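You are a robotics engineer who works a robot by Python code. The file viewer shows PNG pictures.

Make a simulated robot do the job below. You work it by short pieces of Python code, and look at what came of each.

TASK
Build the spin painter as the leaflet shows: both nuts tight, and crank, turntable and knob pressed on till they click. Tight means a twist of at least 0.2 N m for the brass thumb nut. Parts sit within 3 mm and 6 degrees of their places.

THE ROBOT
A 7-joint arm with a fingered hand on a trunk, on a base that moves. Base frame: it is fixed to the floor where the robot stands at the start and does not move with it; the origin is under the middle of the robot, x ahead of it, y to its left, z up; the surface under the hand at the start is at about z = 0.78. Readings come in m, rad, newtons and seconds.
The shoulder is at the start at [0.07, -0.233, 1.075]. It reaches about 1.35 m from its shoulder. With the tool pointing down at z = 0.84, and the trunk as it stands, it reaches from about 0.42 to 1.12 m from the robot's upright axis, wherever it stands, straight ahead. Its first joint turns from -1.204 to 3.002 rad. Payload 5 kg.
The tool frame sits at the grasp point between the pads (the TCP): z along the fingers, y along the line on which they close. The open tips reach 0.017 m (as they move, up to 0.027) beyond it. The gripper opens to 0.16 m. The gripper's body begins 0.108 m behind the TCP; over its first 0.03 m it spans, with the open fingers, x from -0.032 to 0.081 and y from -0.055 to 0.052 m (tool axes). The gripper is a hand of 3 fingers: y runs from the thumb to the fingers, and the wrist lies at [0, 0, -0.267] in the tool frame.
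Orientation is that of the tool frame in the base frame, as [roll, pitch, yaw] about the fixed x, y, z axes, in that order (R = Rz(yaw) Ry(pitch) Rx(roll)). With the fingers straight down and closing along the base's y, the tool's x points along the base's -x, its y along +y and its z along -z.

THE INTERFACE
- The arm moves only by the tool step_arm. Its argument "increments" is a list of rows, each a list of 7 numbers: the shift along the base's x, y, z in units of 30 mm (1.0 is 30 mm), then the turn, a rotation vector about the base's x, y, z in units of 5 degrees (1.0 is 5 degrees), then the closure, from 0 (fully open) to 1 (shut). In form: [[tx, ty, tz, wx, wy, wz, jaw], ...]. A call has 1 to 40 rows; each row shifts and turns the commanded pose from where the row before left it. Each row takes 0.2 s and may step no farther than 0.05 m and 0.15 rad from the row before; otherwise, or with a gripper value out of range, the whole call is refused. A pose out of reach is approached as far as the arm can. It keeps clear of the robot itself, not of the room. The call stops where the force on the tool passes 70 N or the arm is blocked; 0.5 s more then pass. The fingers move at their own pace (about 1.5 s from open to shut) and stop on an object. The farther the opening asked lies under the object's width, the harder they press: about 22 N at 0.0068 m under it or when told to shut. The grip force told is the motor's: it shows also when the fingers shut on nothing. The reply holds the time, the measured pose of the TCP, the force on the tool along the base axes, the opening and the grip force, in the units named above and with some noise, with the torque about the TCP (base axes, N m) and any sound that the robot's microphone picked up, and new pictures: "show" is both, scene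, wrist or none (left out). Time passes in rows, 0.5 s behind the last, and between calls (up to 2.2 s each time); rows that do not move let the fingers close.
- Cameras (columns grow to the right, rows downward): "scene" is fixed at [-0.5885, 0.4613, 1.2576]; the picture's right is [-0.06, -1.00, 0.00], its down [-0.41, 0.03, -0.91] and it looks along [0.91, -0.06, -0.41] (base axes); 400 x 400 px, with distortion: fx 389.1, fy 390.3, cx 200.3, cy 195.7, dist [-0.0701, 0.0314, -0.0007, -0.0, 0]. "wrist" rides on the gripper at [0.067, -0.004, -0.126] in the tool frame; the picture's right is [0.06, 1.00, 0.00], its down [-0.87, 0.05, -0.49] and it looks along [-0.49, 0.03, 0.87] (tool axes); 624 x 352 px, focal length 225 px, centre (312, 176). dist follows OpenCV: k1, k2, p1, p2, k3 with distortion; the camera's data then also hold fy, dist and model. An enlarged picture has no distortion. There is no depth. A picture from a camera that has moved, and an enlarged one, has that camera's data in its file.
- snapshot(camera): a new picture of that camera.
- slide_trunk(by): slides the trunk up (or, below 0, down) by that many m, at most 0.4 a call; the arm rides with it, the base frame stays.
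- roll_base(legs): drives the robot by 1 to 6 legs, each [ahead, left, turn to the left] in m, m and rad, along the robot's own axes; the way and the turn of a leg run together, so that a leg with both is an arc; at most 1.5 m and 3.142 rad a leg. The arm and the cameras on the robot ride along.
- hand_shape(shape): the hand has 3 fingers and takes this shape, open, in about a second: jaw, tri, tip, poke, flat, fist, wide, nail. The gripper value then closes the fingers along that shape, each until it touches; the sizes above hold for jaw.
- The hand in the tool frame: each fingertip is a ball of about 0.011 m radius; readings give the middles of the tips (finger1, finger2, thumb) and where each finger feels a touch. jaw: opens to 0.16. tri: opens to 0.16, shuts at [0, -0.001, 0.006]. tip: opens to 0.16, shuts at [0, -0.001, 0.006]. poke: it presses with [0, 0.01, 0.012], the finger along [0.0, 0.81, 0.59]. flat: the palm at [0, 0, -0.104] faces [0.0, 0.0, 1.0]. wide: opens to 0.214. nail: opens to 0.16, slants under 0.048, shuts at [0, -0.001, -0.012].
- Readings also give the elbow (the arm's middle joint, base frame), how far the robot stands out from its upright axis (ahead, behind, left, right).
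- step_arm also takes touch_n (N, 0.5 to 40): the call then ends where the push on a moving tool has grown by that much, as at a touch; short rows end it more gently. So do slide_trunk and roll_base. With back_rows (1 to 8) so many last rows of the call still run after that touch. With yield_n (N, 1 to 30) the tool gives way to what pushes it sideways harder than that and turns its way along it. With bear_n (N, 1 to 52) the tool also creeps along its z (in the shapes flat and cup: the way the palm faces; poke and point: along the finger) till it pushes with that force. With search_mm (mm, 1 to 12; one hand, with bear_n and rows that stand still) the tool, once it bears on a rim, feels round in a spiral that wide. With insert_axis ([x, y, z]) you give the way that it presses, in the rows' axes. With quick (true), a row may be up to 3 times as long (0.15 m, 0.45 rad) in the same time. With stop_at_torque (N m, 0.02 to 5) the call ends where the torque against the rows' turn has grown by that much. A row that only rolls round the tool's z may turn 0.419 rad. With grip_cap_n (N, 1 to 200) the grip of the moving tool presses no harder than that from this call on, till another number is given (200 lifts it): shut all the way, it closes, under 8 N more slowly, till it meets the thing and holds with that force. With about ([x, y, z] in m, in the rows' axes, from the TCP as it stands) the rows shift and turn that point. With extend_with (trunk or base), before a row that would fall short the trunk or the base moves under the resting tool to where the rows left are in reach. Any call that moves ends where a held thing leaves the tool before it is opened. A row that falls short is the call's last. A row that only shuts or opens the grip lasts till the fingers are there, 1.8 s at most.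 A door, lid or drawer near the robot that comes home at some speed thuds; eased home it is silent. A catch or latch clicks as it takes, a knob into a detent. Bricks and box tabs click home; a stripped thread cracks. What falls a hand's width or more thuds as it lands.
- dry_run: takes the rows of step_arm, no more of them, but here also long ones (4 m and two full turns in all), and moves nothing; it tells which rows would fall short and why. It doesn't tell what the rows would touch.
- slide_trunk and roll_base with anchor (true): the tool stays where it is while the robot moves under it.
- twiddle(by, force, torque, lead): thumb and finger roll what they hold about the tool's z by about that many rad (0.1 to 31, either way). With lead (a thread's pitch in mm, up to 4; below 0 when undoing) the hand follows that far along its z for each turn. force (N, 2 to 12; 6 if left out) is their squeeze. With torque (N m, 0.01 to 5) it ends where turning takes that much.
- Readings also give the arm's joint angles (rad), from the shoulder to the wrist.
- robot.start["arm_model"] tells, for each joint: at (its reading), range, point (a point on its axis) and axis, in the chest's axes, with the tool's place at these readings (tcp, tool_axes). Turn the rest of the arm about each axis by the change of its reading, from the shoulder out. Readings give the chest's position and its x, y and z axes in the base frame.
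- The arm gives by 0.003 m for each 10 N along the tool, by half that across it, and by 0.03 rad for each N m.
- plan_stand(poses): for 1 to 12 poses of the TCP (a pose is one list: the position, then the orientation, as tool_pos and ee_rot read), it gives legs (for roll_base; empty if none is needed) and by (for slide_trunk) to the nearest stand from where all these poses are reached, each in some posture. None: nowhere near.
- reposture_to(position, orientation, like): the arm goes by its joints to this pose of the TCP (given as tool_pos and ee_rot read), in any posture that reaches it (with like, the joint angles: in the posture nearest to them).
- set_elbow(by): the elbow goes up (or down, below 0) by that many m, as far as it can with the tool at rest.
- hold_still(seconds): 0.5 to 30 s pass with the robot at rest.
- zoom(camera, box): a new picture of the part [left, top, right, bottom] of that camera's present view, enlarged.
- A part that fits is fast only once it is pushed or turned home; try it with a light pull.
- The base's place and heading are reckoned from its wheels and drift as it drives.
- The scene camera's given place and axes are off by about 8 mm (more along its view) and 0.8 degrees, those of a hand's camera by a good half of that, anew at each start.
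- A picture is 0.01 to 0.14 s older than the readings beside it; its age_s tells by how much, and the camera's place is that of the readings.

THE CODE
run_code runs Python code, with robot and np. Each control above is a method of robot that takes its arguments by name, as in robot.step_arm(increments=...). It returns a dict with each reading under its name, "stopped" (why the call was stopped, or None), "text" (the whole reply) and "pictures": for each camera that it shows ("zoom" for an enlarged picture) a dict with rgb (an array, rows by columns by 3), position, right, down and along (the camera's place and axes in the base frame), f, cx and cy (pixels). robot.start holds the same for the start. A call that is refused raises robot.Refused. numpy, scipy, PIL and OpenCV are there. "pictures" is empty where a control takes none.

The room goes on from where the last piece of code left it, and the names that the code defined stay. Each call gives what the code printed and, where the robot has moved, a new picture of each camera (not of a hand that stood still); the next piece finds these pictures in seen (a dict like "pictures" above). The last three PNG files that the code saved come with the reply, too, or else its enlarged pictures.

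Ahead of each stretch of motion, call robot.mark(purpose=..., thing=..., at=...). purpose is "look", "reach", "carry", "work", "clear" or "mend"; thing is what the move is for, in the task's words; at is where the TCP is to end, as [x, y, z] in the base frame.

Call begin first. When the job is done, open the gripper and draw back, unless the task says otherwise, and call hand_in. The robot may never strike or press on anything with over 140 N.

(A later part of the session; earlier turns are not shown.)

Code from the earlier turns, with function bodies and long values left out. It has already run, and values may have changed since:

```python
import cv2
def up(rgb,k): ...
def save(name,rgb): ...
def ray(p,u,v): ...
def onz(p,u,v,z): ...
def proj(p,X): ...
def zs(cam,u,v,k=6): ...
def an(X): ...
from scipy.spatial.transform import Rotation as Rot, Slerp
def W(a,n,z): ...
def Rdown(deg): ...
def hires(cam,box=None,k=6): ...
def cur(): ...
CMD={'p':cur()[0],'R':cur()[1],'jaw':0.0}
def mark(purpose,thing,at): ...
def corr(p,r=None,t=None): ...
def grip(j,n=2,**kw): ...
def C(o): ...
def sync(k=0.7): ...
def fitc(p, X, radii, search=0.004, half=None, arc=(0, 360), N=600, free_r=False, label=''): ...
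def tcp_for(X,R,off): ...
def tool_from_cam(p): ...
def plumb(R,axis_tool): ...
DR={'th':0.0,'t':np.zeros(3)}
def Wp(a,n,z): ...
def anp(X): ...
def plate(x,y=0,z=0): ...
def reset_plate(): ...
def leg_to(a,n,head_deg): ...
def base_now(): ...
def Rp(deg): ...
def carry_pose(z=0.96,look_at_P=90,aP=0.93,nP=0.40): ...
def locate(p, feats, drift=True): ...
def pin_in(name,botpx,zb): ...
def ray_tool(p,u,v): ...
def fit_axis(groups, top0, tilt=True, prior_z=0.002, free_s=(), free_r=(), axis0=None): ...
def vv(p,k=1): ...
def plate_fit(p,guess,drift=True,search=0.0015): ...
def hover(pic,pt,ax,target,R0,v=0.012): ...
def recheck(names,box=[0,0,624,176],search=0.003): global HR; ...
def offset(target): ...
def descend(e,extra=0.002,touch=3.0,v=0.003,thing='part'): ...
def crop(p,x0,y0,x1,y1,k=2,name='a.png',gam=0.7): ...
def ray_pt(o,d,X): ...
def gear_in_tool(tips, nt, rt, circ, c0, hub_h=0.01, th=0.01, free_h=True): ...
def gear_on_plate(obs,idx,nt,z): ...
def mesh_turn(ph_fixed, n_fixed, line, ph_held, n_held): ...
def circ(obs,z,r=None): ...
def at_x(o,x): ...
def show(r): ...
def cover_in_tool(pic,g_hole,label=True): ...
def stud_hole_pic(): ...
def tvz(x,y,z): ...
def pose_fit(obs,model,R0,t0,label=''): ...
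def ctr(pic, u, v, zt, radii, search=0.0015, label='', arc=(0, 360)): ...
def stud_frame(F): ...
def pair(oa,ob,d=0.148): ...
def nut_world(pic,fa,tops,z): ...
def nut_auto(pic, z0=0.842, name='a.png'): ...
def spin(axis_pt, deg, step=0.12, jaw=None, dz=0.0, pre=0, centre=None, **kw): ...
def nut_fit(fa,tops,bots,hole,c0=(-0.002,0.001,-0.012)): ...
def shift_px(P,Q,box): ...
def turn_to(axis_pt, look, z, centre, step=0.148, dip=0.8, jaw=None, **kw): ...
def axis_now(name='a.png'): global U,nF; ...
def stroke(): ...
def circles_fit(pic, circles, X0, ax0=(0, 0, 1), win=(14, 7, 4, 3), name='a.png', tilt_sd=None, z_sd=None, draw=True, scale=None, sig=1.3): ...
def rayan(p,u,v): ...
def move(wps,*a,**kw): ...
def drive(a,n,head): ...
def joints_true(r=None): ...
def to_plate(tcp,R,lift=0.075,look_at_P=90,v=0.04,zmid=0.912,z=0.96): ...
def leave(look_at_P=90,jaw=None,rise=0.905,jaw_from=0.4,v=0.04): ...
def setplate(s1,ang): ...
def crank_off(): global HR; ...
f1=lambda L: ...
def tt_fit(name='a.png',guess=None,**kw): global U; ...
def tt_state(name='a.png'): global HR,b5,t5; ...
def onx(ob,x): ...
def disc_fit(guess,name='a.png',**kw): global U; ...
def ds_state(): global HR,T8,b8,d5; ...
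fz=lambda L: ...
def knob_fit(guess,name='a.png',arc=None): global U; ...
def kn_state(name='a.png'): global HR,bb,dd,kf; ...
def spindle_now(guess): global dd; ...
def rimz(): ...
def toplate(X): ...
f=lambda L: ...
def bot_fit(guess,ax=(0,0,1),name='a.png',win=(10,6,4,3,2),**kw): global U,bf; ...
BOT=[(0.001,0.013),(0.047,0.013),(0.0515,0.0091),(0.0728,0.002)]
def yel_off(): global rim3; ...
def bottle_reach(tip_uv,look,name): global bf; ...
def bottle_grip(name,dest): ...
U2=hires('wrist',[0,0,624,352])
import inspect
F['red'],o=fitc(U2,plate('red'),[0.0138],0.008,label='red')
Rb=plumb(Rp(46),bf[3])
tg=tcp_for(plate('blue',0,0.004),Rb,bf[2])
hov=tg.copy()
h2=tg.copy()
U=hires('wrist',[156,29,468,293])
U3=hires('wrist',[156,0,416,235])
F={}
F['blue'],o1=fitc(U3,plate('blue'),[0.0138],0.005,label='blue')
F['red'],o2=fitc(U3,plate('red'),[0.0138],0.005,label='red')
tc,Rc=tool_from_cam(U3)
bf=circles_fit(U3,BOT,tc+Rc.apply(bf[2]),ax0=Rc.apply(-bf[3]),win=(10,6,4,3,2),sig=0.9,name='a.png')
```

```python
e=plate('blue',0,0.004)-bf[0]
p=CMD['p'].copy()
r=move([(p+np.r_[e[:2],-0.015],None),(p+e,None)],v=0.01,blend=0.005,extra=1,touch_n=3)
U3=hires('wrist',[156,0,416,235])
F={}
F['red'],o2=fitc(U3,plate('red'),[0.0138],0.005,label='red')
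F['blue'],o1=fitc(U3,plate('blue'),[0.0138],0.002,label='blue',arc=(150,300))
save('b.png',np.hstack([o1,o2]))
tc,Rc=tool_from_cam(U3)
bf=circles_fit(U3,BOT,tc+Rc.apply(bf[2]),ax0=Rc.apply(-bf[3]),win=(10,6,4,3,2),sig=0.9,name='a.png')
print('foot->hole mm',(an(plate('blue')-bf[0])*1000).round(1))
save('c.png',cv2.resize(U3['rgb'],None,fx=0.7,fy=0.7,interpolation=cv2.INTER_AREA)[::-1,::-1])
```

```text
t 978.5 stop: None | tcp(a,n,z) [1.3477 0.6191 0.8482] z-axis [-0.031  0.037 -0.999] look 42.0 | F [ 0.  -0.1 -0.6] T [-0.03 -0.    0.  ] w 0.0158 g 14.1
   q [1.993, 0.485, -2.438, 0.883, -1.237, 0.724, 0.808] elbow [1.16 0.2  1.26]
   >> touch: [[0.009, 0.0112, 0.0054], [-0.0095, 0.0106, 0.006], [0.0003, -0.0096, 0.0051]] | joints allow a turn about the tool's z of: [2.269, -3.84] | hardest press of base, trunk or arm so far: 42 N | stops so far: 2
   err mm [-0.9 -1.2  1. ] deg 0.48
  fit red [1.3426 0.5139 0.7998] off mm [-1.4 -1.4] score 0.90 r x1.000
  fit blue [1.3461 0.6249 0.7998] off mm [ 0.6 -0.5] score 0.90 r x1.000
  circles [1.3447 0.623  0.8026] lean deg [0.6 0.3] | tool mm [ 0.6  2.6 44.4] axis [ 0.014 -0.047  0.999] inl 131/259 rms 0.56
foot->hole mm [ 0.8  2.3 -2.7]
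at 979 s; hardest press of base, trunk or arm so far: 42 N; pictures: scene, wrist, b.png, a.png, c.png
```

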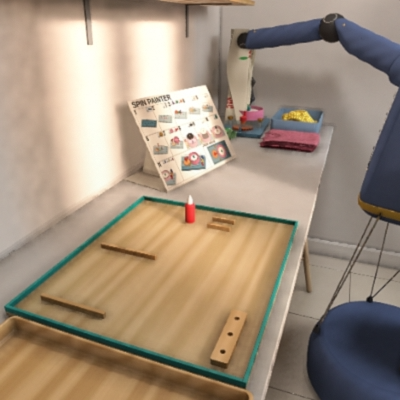

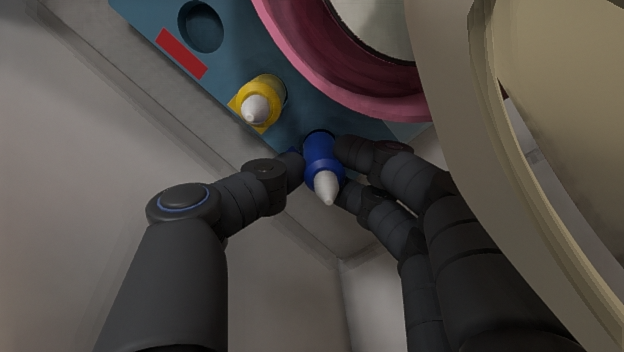

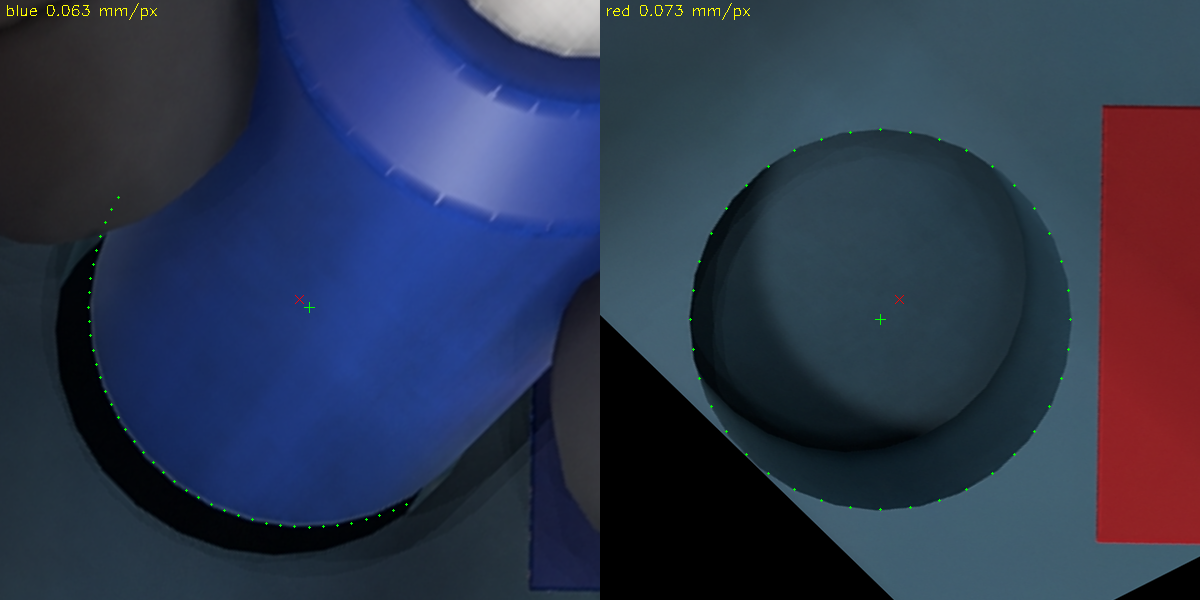

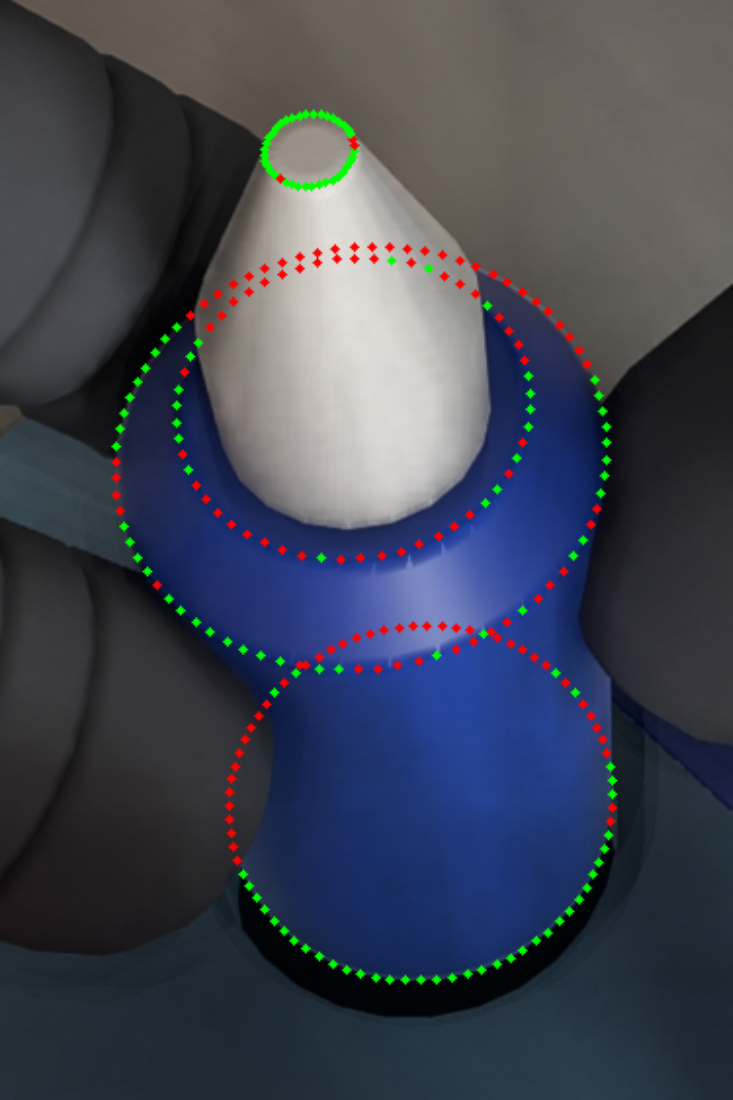

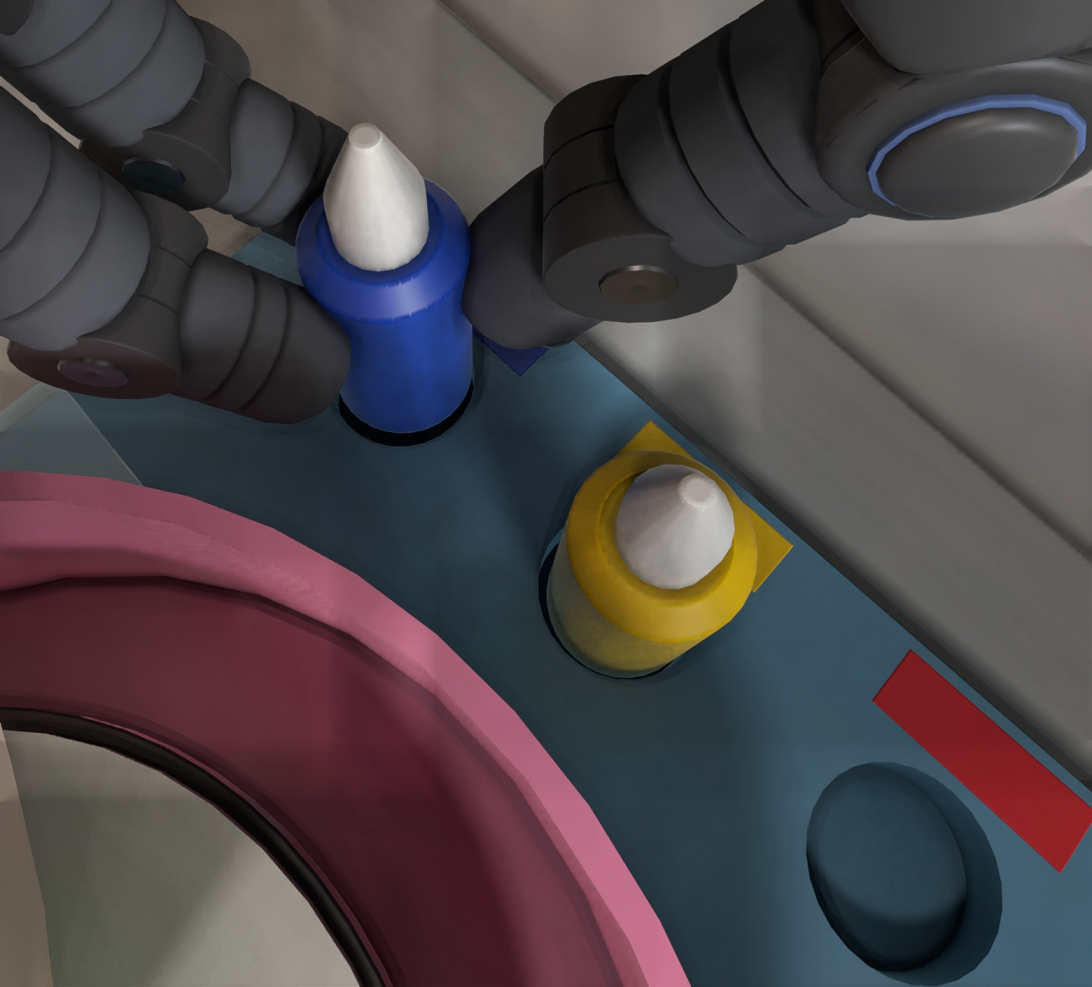

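```python
H,o1=fitc(U3,plate('blue')+W(-0.0014,-0.002,0),[0.0138],0.0007,label='blue',arc=(165,290),half=0.02); save('b.png',o1)
e=H-bf[0]; print((an(e)*1000).round(1))
assert np.linalg.norm(e[:2])<0.0013
r=descend(e+[0,0,-0.012],extra=0.003,touch=2.5,v=0.0025,thing='blue bottle')
U3=hires('wrist',[208,29,416,235]); save('c.png',cv2.resize(U3['rgb'],None,fx=0.8,fy=0.8,interpolation=cv2.INTER_AREA)[::-1,::-1])
tc,Rc=tool_from_cam(U3)
bf=circles_fit(U3,BOT,tc+Rc.apply(bf[2]),ax0=Rc.apply(-bf[3]),win=(6,4,3,2),sig=0.9,name='a.png')
```

```text
fit blue [1.3441 0.6231 0.7998] off mm [-0.  -0.2] score 1.00 r x1.000
[-0.6  0.1 -2.7]
t 980.8 stop: stopped in row 8: the force on the tool changed by as much as was asked; the commanded pose now lies on the row's line, as far along as the tool got | tcp(a,n,z) [1.3477 0.6177 0.8325] z-axis [-0.031  0.037 -0.999] look 42.0 | F [-0.9 -0.7  0.8] T [-0.    0.01  0.01] w 0.0157 g 13.8
   q [1.967, 0.501, -2.386, 0.88, -1.258, 0.679, 0.796] elbow [1.17 0.2  1.25]
   >> touch: [[0.0087, 0.0115, 0.0049], [-0.0099, 0.0113, 0.0052], [-0.0002, -0.0095, 0.005]] | joints allow a turn about the tool's z of: [2.269, -3.84] | hardest press of base, trunk or arm so far: 42 N | stops so far: 2 | stopped in row 8: the force on the tool changed by as much as was asked; the commanded pose now lies on the row's line, as far along as the tool got
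   err mm [-0.3 -2.8  3.1] deg 0.48
   went down mm 14.7 of 14.7
  circles [1.3447 0.6215 0.7897] lean deg [0.2 0.3] | tool mm [ 0.4  2.6 44.2] axis [ 0.009 -0.049  0.999] inl 119/259 rms 0.53
at 981 s; hardest press of base, trunk or arm so far: 42 N; pictures: scene, wrist, b.png, c.png, a.png
```

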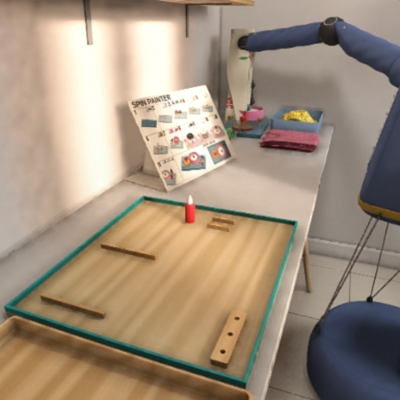

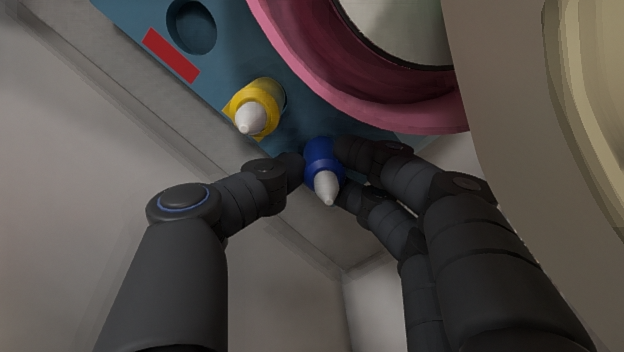

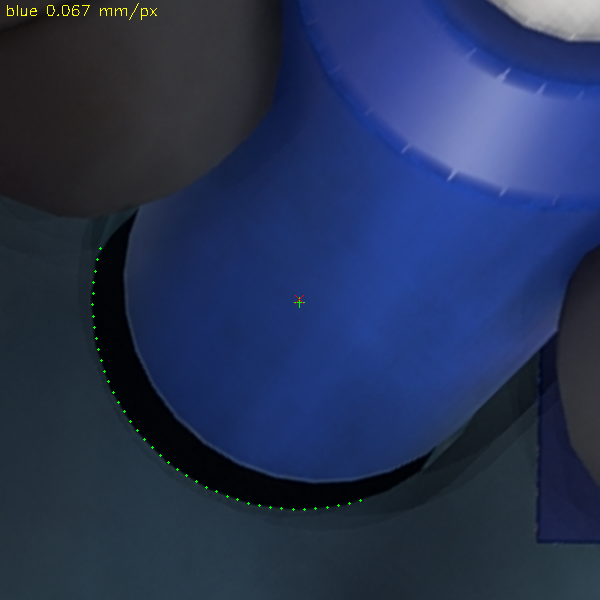

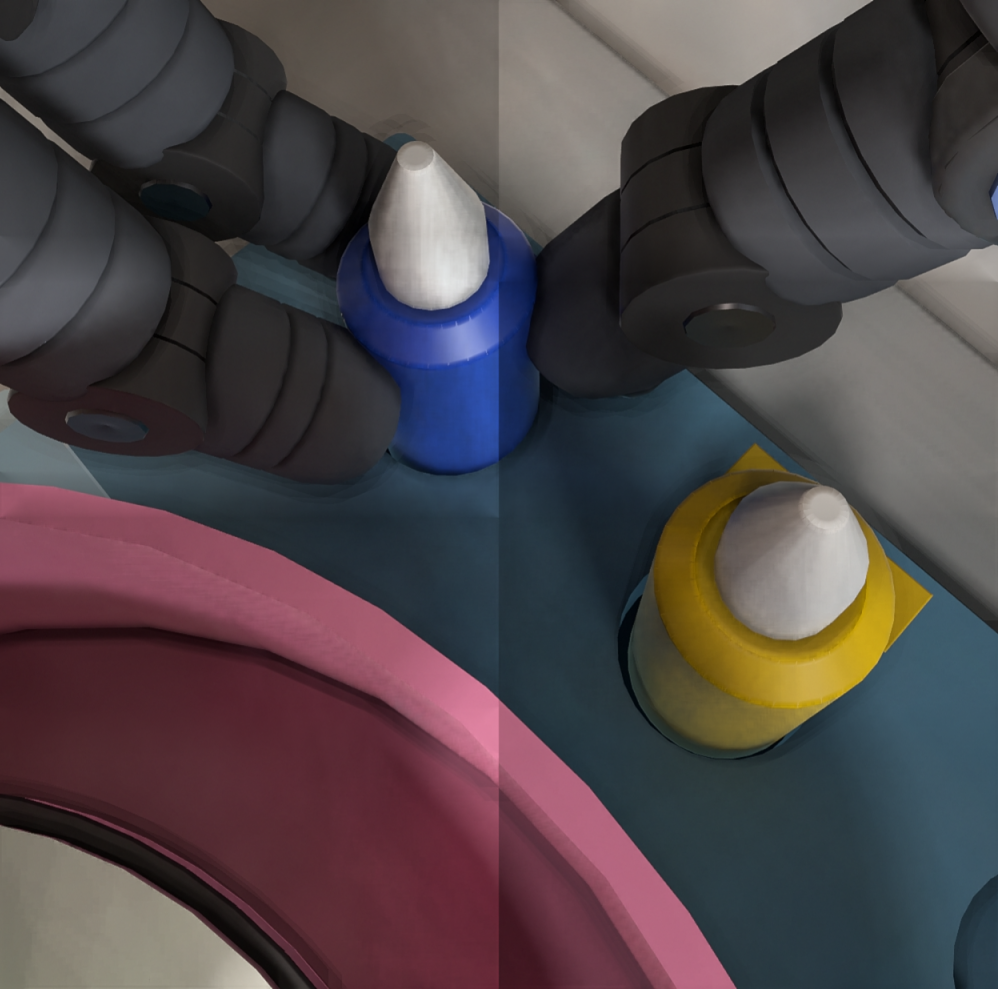

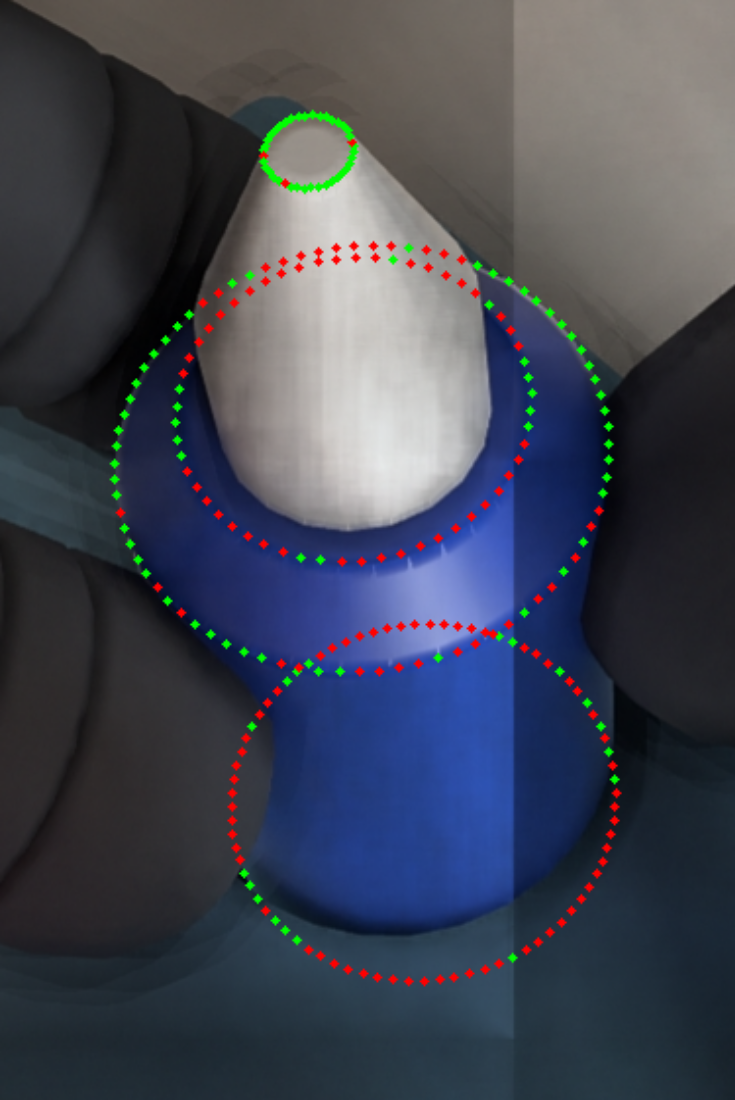

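```python
p=CMD['p'].copy()
mark('clear','blue bottle',Wp(1.285,0.575,0.918))
grip(0.81,2)
r=move([(np.r_[p[:2],0.912],None),(Wp(1.283,0.575,0.918),None)],v=0.02,blend=0.015,extra=1,touch_n=5)
U=hires('wrist'); save('a.png',cv2.resize(U['rgb'],None,fx=1/3,fy=1/3,interpolation=cv2.INTER_AREA)[::-1,::-1])
save('s.png',up(zs('scene',250,110,6)['rgb'],2))
```

```text
t 982.7 stop: None | tcp(a,n,z) [1.347  0.619  0.8331] z-axis [-0.031  0.037 -0.999] look 42.0 | F [ 0.3  0.5 -1. ] T [-0.02  0.01 -0.04] w 0.0317 g 0.0
   q [1.965, 0.499, -2.386, 0.878, -1.26, 0.681, 0.794] elbow [1.17 0.2  1.25]
   >> mean force: [-0.05, 0.13, 0.17] | joints allow a turn about the tool's z of: [2.269, -3.84] | hardest press of base, trunk or arm so far: 42 N | stops so far: 2
t 991.0 stop: None | tcp(a,n,z) [1.326  0.4976 0.9187] z-axis [-0.031  0.037 -0.999] look 42.0 | F [-0.5 -0.2 -0.1] T [0.   0.   0.03] w 0.0317 g 0.0
   q [2.217, 0.726, -2.36, 1.292, -1.346, 0.559, 0.89] elbow [1.22 0.06 1.32]
   >> joints allow a turn about the tool's z of: [2.094, -3.84] | hardest press of base, trunk or arm so far: 42 N | stops so far: 2
   err mm [-0.6  2.2  0.7] deg 0.0
at 991 s; hardest press of base, trunk or arm so far: 42 N; pictures: scene, wrist, a.png, s.png
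```

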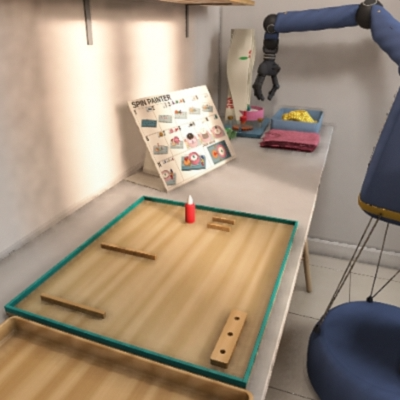

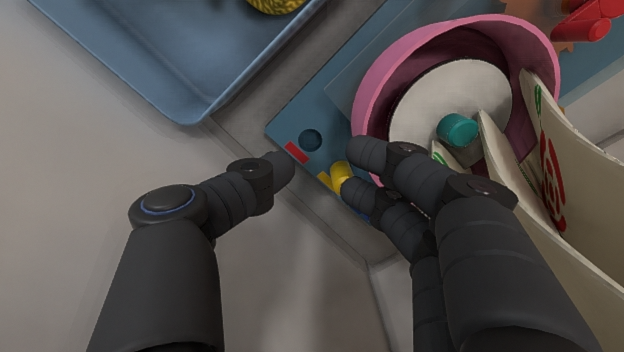

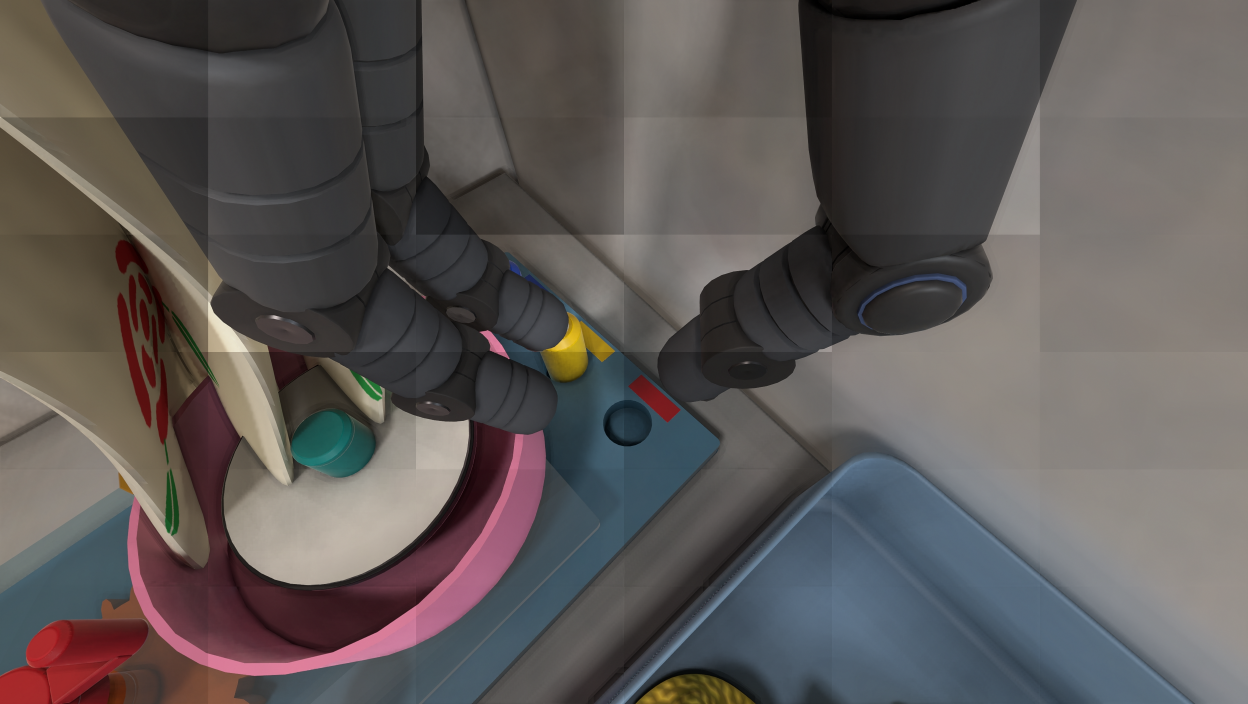

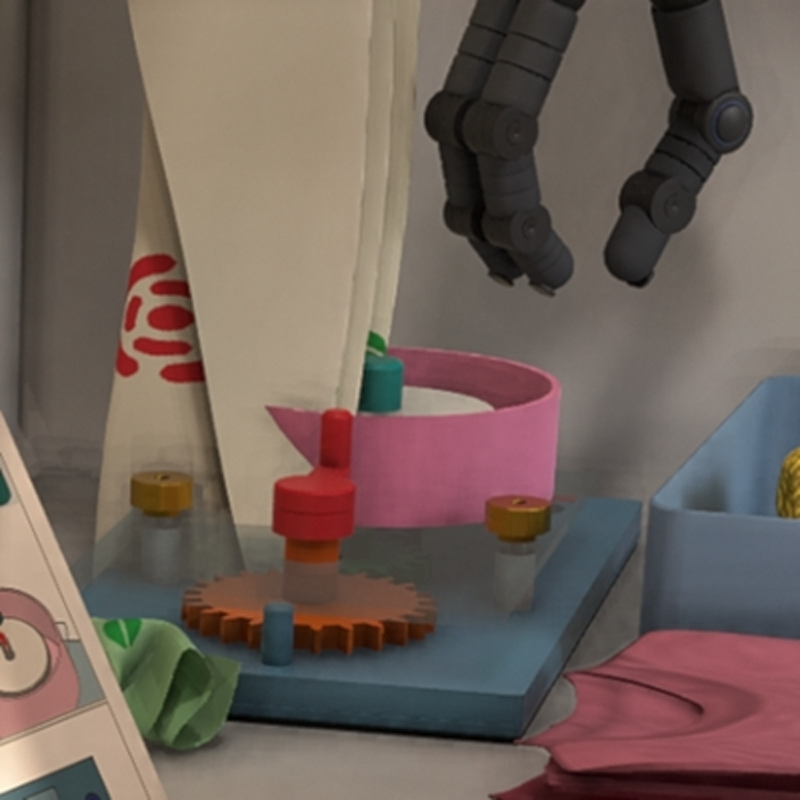

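```python
SZ=zs('scene',250,110,6); UH=U
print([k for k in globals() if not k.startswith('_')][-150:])
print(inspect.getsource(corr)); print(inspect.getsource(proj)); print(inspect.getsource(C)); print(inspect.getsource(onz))
print(r['text'])
save('s.png',up(SZ['rgb'],2)[0:400,400:800].repeat(2,0).repeat(2,1))
```

```text
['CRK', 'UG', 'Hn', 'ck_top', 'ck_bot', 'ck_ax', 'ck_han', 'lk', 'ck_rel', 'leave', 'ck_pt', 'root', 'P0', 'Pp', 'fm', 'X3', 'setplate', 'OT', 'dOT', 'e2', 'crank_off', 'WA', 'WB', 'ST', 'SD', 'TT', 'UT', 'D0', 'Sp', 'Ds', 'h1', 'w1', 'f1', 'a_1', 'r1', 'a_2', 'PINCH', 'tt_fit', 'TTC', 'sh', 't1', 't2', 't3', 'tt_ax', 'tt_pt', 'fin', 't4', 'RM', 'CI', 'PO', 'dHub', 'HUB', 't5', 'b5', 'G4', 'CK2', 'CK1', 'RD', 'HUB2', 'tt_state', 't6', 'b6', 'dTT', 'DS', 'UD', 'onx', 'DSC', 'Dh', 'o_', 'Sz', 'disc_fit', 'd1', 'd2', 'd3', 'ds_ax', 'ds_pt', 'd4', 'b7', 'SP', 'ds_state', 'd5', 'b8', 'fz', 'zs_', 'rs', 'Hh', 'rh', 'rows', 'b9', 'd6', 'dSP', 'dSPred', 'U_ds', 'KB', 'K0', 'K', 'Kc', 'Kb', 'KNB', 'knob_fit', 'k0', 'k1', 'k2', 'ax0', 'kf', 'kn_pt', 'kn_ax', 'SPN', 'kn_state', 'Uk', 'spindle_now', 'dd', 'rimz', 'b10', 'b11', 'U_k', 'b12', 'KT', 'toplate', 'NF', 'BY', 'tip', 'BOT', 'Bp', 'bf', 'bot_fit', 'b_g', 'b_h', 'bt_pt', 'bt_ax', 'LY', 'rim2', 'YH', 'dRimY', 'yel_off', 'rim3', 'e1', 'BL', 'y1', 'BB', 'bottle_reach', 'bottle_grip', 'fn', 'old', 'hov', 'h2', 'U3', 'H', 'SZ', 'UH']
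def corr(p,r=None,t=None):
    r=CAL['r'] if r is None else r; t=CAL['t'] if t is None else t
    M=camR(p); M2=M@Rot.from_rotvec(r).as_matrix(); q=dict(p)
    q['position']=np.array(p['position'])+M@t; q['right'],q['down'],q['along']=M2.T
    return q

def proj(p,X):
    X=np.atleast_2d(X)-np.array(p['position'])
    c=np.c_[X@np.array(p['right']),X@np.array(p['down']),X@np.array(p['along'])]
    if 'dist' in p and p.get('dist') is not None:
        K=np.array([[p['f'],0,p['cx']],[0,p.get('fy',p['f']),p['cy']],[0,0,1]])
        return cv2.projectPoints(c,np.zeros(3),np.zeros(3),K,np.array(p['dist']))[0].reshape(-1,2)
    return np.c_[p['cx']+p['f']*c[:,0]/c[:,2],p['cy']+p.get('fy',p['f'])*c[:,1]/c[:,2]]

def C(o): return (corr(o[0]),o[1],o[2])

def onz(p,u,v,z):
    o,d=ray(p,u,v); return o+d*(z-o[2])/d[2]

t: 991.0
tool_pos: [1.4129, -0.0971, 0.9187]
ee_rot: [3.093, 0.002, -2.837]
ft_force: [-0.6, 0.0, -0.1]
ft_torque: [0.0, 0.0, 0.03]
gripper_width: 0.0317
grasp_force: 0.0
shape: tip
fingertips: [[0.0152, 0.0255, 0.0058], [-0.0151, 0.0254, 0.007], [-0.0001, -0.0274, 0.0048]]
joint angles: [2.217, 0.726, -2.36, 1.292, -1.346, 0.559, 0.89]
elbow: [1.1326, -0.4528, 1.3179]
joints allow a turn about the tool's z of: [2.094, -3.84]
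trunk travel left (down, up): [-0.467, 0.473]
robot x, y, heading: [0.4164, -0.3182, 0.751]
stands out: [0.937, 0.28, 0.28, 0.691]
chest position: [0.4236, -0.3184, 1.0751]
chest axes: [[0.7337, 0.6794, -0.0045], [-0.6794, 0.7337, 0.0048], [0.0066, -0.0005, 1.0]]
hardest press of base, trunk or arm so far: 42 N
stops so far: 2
at 991 s; hardest press of base, trunk or arm so far: 42 N; pictures: s.png
```

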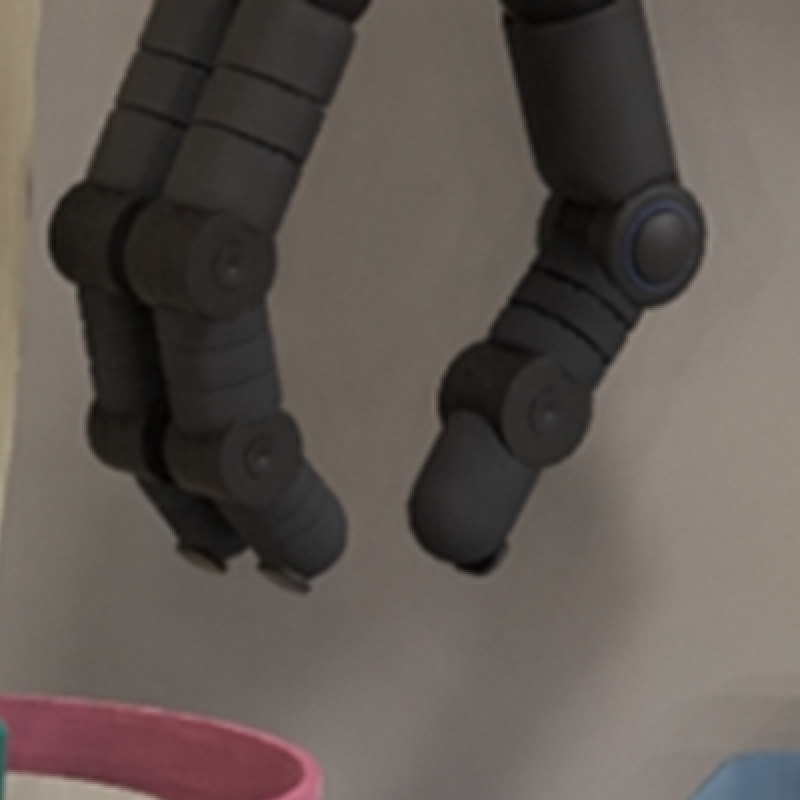

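```python
tc,Rc=tool_from_cam(UH); h,w=UH['rgb'].shape[:2]
def srays(u,v): return ray(SZ,200+(u+.5)/4-.5,(v+.5)/4-.5)
tips=np.array([[0.0152,0.0255,0.0058],[-0.0001,-0.0274,0.0048]]); tw=tc+Rc.apply(tips)
uv=proj(SZ,tw); obs=np.array([[296,523],[461,510]])/4+[200,0]; print('pred',uv,'obs',obs); off=(uv-obs).mean(0)
J={}
for k,s_,w_ in [('fP',(229,262),(283,327)),('fD',(260,458),(433,407)),('tP',(662,243),(912,308)),('tD',(548,410),(747,370))]:
    o1,d1=ray(SZ,200+s_[0]/4+off[0],s_[1]/4+off[1]); o2,d2=ray(corr(UH),w-1-w_[0]*3,h-1-w_[1]*3)
    d1=d1/np.linalg.norm(d1); d2=d2/np.linalg.norm(d2)
    t_=np.linalg.lstsq(np.c_[d1,-d2],o2-o1,rcond=None)[0]; X=o2+d2*t_[1]
    J[k]=Rc.inv().apply(X-tc); print(k,(J[k]*1000).round(1),'miss',(np.linalg.norm(o1+d1*t_[0]-X)*1000).round(1))
Z2=zs('scene',268,55,6); save('s.png',up(Z2['rgb'],2))
```

```text
pred [[383.3571 108.4657]
 [426.4899 103.5611]] obs [[274.   130.75]
 [315.25 127.5 ]]
fP [ 27.5  58.8 -52.5] miss 2.2
fD [ 25.9  45.8 -12.3] miss 3.2
tP [ 15.6 -59.  -52.9] miss 1.3
tD [ 12.2 -36.5 -17.6] miss 0.3
at 991 s; hardest press of base, trunk or arm so far: 42 N; pictures: s.png
```

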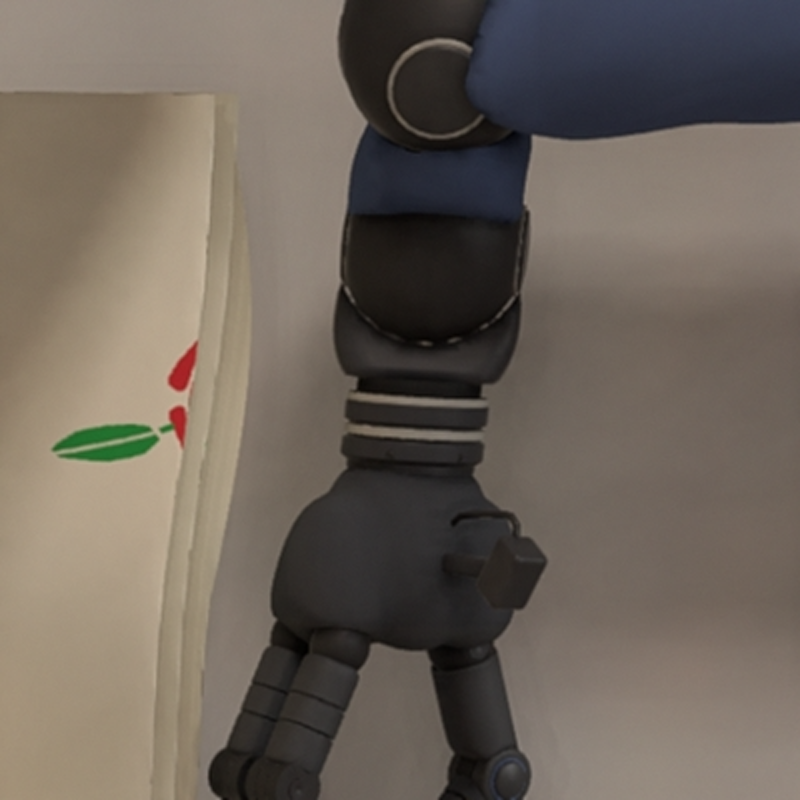

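```python
def cylx(x,y,z,r):
    t=np.radians(np.arange(0,360,15)); return np.array([[xx,y+r*np.cos(a),z+r*np.sin(a)] for xx in np.linspace(-x,x,9) for a in t])
def caps(A,B,r,n=8):
    g=np.random.default_rng(0).normal(size=(150,3)); g/=np.linalg.norm(g,axis=1)[:,None]
    return np.vstack([np.array(A)+(np.array(B)-A)*s+g*r for s in np.linspace(0,1,n)])
HP=[cylx(.0275,.0588,-.0525,.0125),cylx(.026,.0458,-.0123,.0105),cylx(.0165,-.059,-.053,.013),cylx(.0122,-.0365,-.0176,.011),
    caps([0,-.0274,.005],[0,-.0365,-.0176],.011),caps([0,-.0365,-.0176],[0,-.059,-.053],.011),caps([0,-.059,-.053],[0,-.042,-.105],.013)]
for s in (1,-1):
    HP+=[caps([s*.015,.0255,.006],[s*.015,.0458,-.0123],.011),caps([s*.015,.0458,-.0123],[s*.015,.0588,-.0525],.011),caps([s*.015,.0588,-.0525],[s*.015,.04,-.105],.012)]
HP+=[np.array([[x,y,z] for x in (.05,.083) for y in (-.018,.010) for z in (-.118,-.155)]),np.array([[x,y,z] for x in (-.035,.035) for y in (-.05,.05) for z in (-.108,-.167)])]
HP=np.vstack(HP)
def clear(look,lean_dir,lean,hole=(1.2987,0.596)):
    d=W(np.cos(np.radians(lean_dir)),np.sin(np.radians(lean_dir)),0)-W(0,0,0)
    R=Rot.from_rotvec(np.cross([0,0,1],d)*np.radians(lean))*Rdown(look)*Rot.from_rotvec([np.radians(-2.4),0,0])
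    t=W(hole[0],hole[1],0.788+0.0395)-R.apply([0,0.0045,0.005]); P=np.array([an(x) for x in t+R.apply(HP)]) if False else (t+R.apply(HP))
    P=Rot.from_euler('z',np.radians(24.5)).apply(P-W(0,0,0))
    wall=1.371-P[:,0].max()
    rb=np.hypot(P[:,0]-1.1897,P[:,1]-0.642)-0.0745; bowl=np.where(P[:,2]>0.872,np.hypot(np.maximum(rb,0),P[:,2]-0.872),rb).min()
    ry=np.hypot(P[:,0]-1.295,P[:,1]-0.651)-np.interp(P[:,2],[0.835,0.839,0.85,0.861],[0.013,0.0075,0.006,0.002]); yel=np.where(P[:,2]>0.861,np.hypot(np.maximum(ry,0),P[:,2]-0.861),ry).min()
    bx=P[:,1]-0.508; box=np.where(P[:,2]>0.854,np.hypot(np.maximum(bx,0),P[:,2]-0.854),bx).min()
    return (np.array([wall,bowl,yel,box])*1000).round(1)
print(an(W(1,0.5,0.8)),Rot.from_euler('z',np.radians(24.5)).apply(W(1,0.5,0.8)-W(0,0,0)))
print('wall bowl yel box')
for L in (-70,-65,-60,-55,-50,-45,-40,-35,120,125,130,135,140,145,150):
    print(L,clear(L,180,0),clear(L,180,3),clear(L,180,5))
print('blue check',clear(46,180,0,(1.291,0.706)))
save('s.png',up(Z2['rgb'],1))
```

```text
[1.  0.5 0.8] [1.  0.5 0.8]
wall bowl yel box
-70 [ 2.4 -8.8 14.8 50.7] [  5.7 -10.9  14.7  49.5] [  7.9 -11.8  14.6  48.8]
-65 [ 2.4 -2.9 12.8 45.7] [ 5.6 -4.3 12.7 44.5] [ 7.9 -5.  12.6 43.7]
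-60 [ 2.8  3.3 10.8 41.1] [ 6.1  2.3 10.7 39.8] [ 8.3  1.6 10.6 39. ]
-55 [ 3.8  9.2  8.5 37. ] [ 7.1  7.9  8.5 35.7] [ 9.3  7.   8.5 34.8]
-50 [ 5.3 14.4  6.3 33.4] [ 8.6 12.9  6.1 32.1] [10.8 11.7  6.2 31.2]
-45 [ 7.4 19.4  4.2 30.4] [10.6 17.7  4.  29. ] [12.8 16.6  3.8 28.2]
-40 [ 9.9 24.5  0.7 27.9] [13.1 22.6  0.7 26.6] [15.3 21.4  0.8 25.7]
-35 [12.9 25.4 -2.8 25.9] [16.1 25.3 -2.9 24.7] [18.2 25.3 -3.1 24. ]
120 [-4.2 -3.2 26.1 40. ] [-1.3 -7.5 26.1 40. ] [ 0.8 -9.  26.1 39.8]
125 [-1.8  0.6 23.3 37.4] [ 1.2 -2.7 23.3 37.4] [ 3.3 -4.1 23.2 37.3]
130 [-3.4  4.3 20.5 35.3] [ 4.2  1.8 20.4 35.3] [ 6.3  0.8 20.2 35.3]
135 [-7.   8.3 17.6 33.5] [ 0.6  6.1 17.4 33.5] [ 5.   4.9 17.2 33.5]
140 [-10.   12.5  14.5  32.2] [-2.5 10.2 14.3 32.2] [ 1.9  8.7 14.2 32.2]
145 [-12.4  15.2  11.6  31.3] [-5.  14.3 11.4 31.3] [-0.6 12.9 11.3 31.3]
150 [-14.2  17.1   8.6  30.8] [-6.9 17.2  8.4 30.8] [-2.4 16.8  8.2 30.8]
blue check [ 11.3  15.9  13.9 134.1]
at 991 s; hardest press of base, trunk or arm so far: 42 N; pictures: s.png
```

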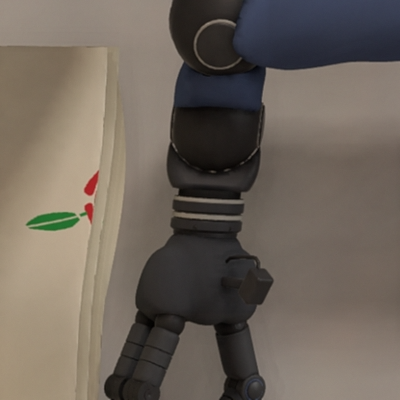

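```python
reset_plate()
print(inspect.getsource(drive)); print(base_now())
cp,cR=carry_pose(0.96,-28)
mark('reach','red bottle',Wp(0.107,0.517,0.892))
r=move([(Wp(1.19,0.51,0.93),Rp(22)),(cp,cR)],blend=0.05,jaw=0.78)
drive(0.30,-0.17,103)
sync(); print(anp(CMD['p']))
move([(Wp(0.107,0.512,0.892),Rp(0))],check='only')
save('s.png',up(zs('scene',190,210,4)['rgb'],2))
```

```text
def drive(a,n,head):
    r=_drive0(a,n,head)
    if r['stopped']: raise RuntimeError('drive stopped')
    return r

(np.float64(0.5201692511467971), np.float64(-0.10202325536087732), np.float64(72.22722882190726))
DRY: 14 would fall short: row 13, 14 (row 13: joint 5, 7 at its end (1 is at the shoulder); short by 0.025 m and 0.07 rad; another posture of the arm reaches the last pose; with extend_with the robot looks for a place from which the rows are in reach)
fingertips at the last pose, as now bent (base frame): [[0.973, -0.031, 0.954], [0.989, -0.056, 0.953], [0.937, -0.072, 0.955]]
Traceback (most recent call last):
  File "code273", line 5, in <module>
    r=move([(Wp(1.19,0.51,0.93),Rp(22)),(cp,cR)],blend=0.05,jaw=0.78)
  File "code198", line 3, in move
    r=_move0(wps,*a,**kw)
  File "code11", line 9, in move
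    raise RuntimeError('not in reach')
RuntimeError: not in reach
at 991 s; hardest press of base, trunk or arm so far: 42 N; pictures: scene, wrist
```

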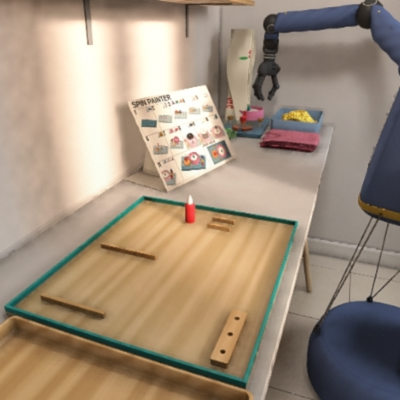

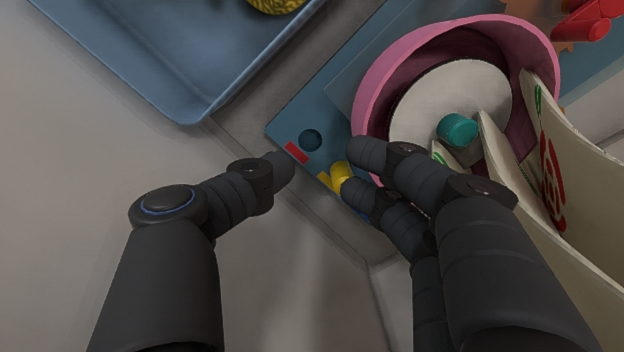

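```python
def Rred(look=-53):
    return Rp(look)*Rot.from_rotvec([np.radians(-4),0,0])*Rot.from_rotvec([0,np.radians(-2),0])
print(an(Rred().apply([0,0,-1])))
tgR=tcp_for(plate('red',0,-0.012),Rred(),[0,0.002,0.044]); hv=tgR.copy(); hv[2]=0.92
for lk_ in (0,15,30):
    cp,cR=carry_pose(0.96,lk_)
    print(lk_); move([(Wp(1.19,0.51,0.93),Rp(30)),(cp,cR),(Wp(1.19,0.51,0.935),Rp(-25)),(Wp(1.27,0.585,0.92),Rred()),(hv,Rred()),(tgR,Rred())],v=0.049,w=0.14,check='only')
for lk_ in (-53,-60,-66,-72):
    print(lk_); move([(hv,Rred(lk_)),(tgR,Rred(lk_))],v=0.049,w=0.14,check='only')
print([j['range'] for j in robot.start['arm_model']['joints']] if 'joints' in robot.start['arm_model'] else robot.start['arm_model'])
save('s.png',up(Z2['rgb'],1))
```

```text
[-0.0776 -0.0078  0.997 ]
0
DRY: 24 every row is in reach
fingertips at the last pose, as now bent (base frame): [[1.455, -0.068, 0.827], [1.459, -0.098, 0.827], [1.404, -0.09, 0.825]]
15
DRY: 24 every row is in reach
fingertips at the last pose, as now bent (base frame): [[1.455, -0.068, 0.827], [1.459, -0.097, 0.827], [1.405, -0.09, 0.825]]
30
DRY: 24 every row is in reach
fingertips at the last pose, as now bent (base frame): [[1.455, -0.068, 0.827], [1.459, -0.097, 0.827], [1.405, -0.09, 0.825]]
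-53
DRY: 16 every row is in reach
fingertips at the last pose, as now bent (base frame): [[1.455, -0.068, 0.828], [1.459, -0.098, 0.828], [1.405, -0.09, 0.826]]
-60
DRY: 17 every row is in reach
fingertips at the last pose, as now bent (base frame): [[1.458, -0.071, 0.827], [1.458, -0.101, 0.827], [1.405, -0.087, 0.825]]
-66
DRY: 18 every row is in reach
fingertips at the last pose, as now bent (base frame): [[1.459, -0.074, 0.827], [1.456, -0.103, 0.827], [1.405, -0.084, 0.825]]
-72
DRY: 18 every row is in reach
fingertips at the last pose, as now bent (base frame): [[1.46, -0.076, 0.827], [1.454, -0.106, 0.827], [1.405, -0.081, 0.825]]
{'at': [2.37469, -0.28065, -1.46381, 1.50639, -1.46049, 0.77109, 1.87518], 'range': [[-1.15192, 2.96706], [-0.40143, 2.56563], [-2.56563, 2.56563], [0.03491, 2.51327], [-1.46608, 1.46608], [-2.00713, 2.00713], [-3.00197, 3.00197]], 'point': [[0.0665, -0.1456, 0.0007], [0.0665, -0.2335, 0.0007], [0.1784, -0.1869, 0.1176], [0.4295, -0.0421, 0.3858], [0.36, 0.378, 0.3783], [0.423, 0.3977, 0.3111], [0.4233, 0.3977, 0.2561]], 'axis': [[0.0, -1.0, -0.0003], [0.7224, 0.0002, -0.6915], [0.6645, 0.2768, 0.6942], [-0.6978, -0.1029, 0.7089], [0.6803, 0.2148, 0.7008], [-0.2998, 0.954, -0.0014], [0.0055, 0.0003, -1.0]], 'slides': [False, False, False, False, False, False, False], 'tcp': [0.4245, 0.3978, 0.0444], 'tool_axes': [[-1.0, -0.0001, -0.0055], [-0.0001, 1.0, 0.0003], [0.0055, 0.0003, -1.0]]}
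at 991 s; hardest press of base, trunk or arm so far: 42 N; pictures: scene, wrist, s.png
```

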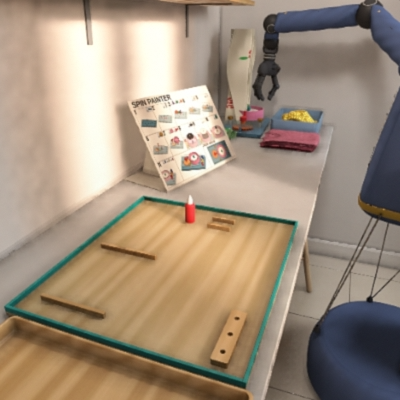

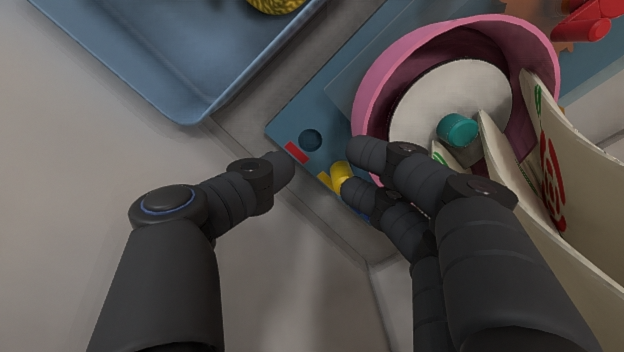

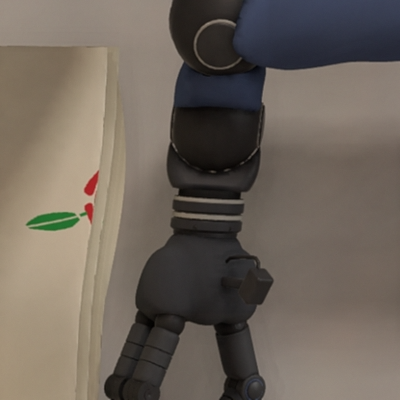

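```python
cp,cR=carry_pose(0.96,28)
mark('reach','red bottle',Wp(0.107,0.517,0.892))
r=move([(Wp(1.19,0.51,0.93),Rp(41)),(cp,cR)],blend=0.05,jaw=0.78)
drive(0.30,-0.17,103)
sync(); print(anp(CMD['p']))
for lk_ in (59,70,80): move([(Wp(0.107,0.512,0.892),Rp(lk_))],check='only')
save('s.png',up(zs('scene',190,210,4)['rgb'],2))
```

```text
t 994.1 stop: None | tcp(a,n,z) [0.8969 0.3454 0.9595] z-axis [-0.003  0.    -1.   ] look 23.6 | F [-0.8 -1.  -0.7] T [-0.01 -0.02  0.  ] w 0.0359 g 0.0
   q [2.438, 0.672, -2.082, 2.241, -1.22, 0.552, 2.255] elbow [1.17 0.02 1.41]
   >> joints allow a turn about the tool's z of: [0.698, -5.236] | hardest press of base, trunk or arm so far: 42 N | stops so far: 2
   err mm [-1.1  1.1 -0.5] deg 0.21
t 996.4 stop: None | tcp(a,n,z) [0.3777 0.4275 0.9597] z-axis [ 0.005 -0.003 -1.   ] look 54.8 | F [ 0.  -0.5  0.6] T [-0.03  0.02 -0.03] w 0.0359 g 0.1
   q [2.436, 0.668, -2.084, 2.238, -1.223, 0.557, 2.253] elbow [0.78 0.29 1.42]
   >> hardest press of base, trunk or arm so far: 42 N | stops so far: 2
   base [ 0.2895 -0.1667] 98.5
[0.3429 0.4296 0.9597]
DRY: 8 every row is in reach
fingertips at the last pose, as now bent (base frame): [[0.329, 0.437, 0.886], [0.355, 0.452, 0.886], [0.371, 0.394, 0.887]]
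DRY: 8 every row is in reach
fingertips at the last pose, as now bent (base frame): [[0.326, 0.431, 0.886], [0.349, 0.451, 0.886], [0.376, 0.397, 0.887]]
DRY: 8 every row is in reach
fingertips at the last pose, as now bent (base frame): [[0.325, 0.426, 0.886], [0.344, 0.449, 0.886], [0.379, 0.401, 0.887]]
at 996 s; hardest press of base, trunk or arm so far: 42 N; pictures: scene, wrist, s.png
```

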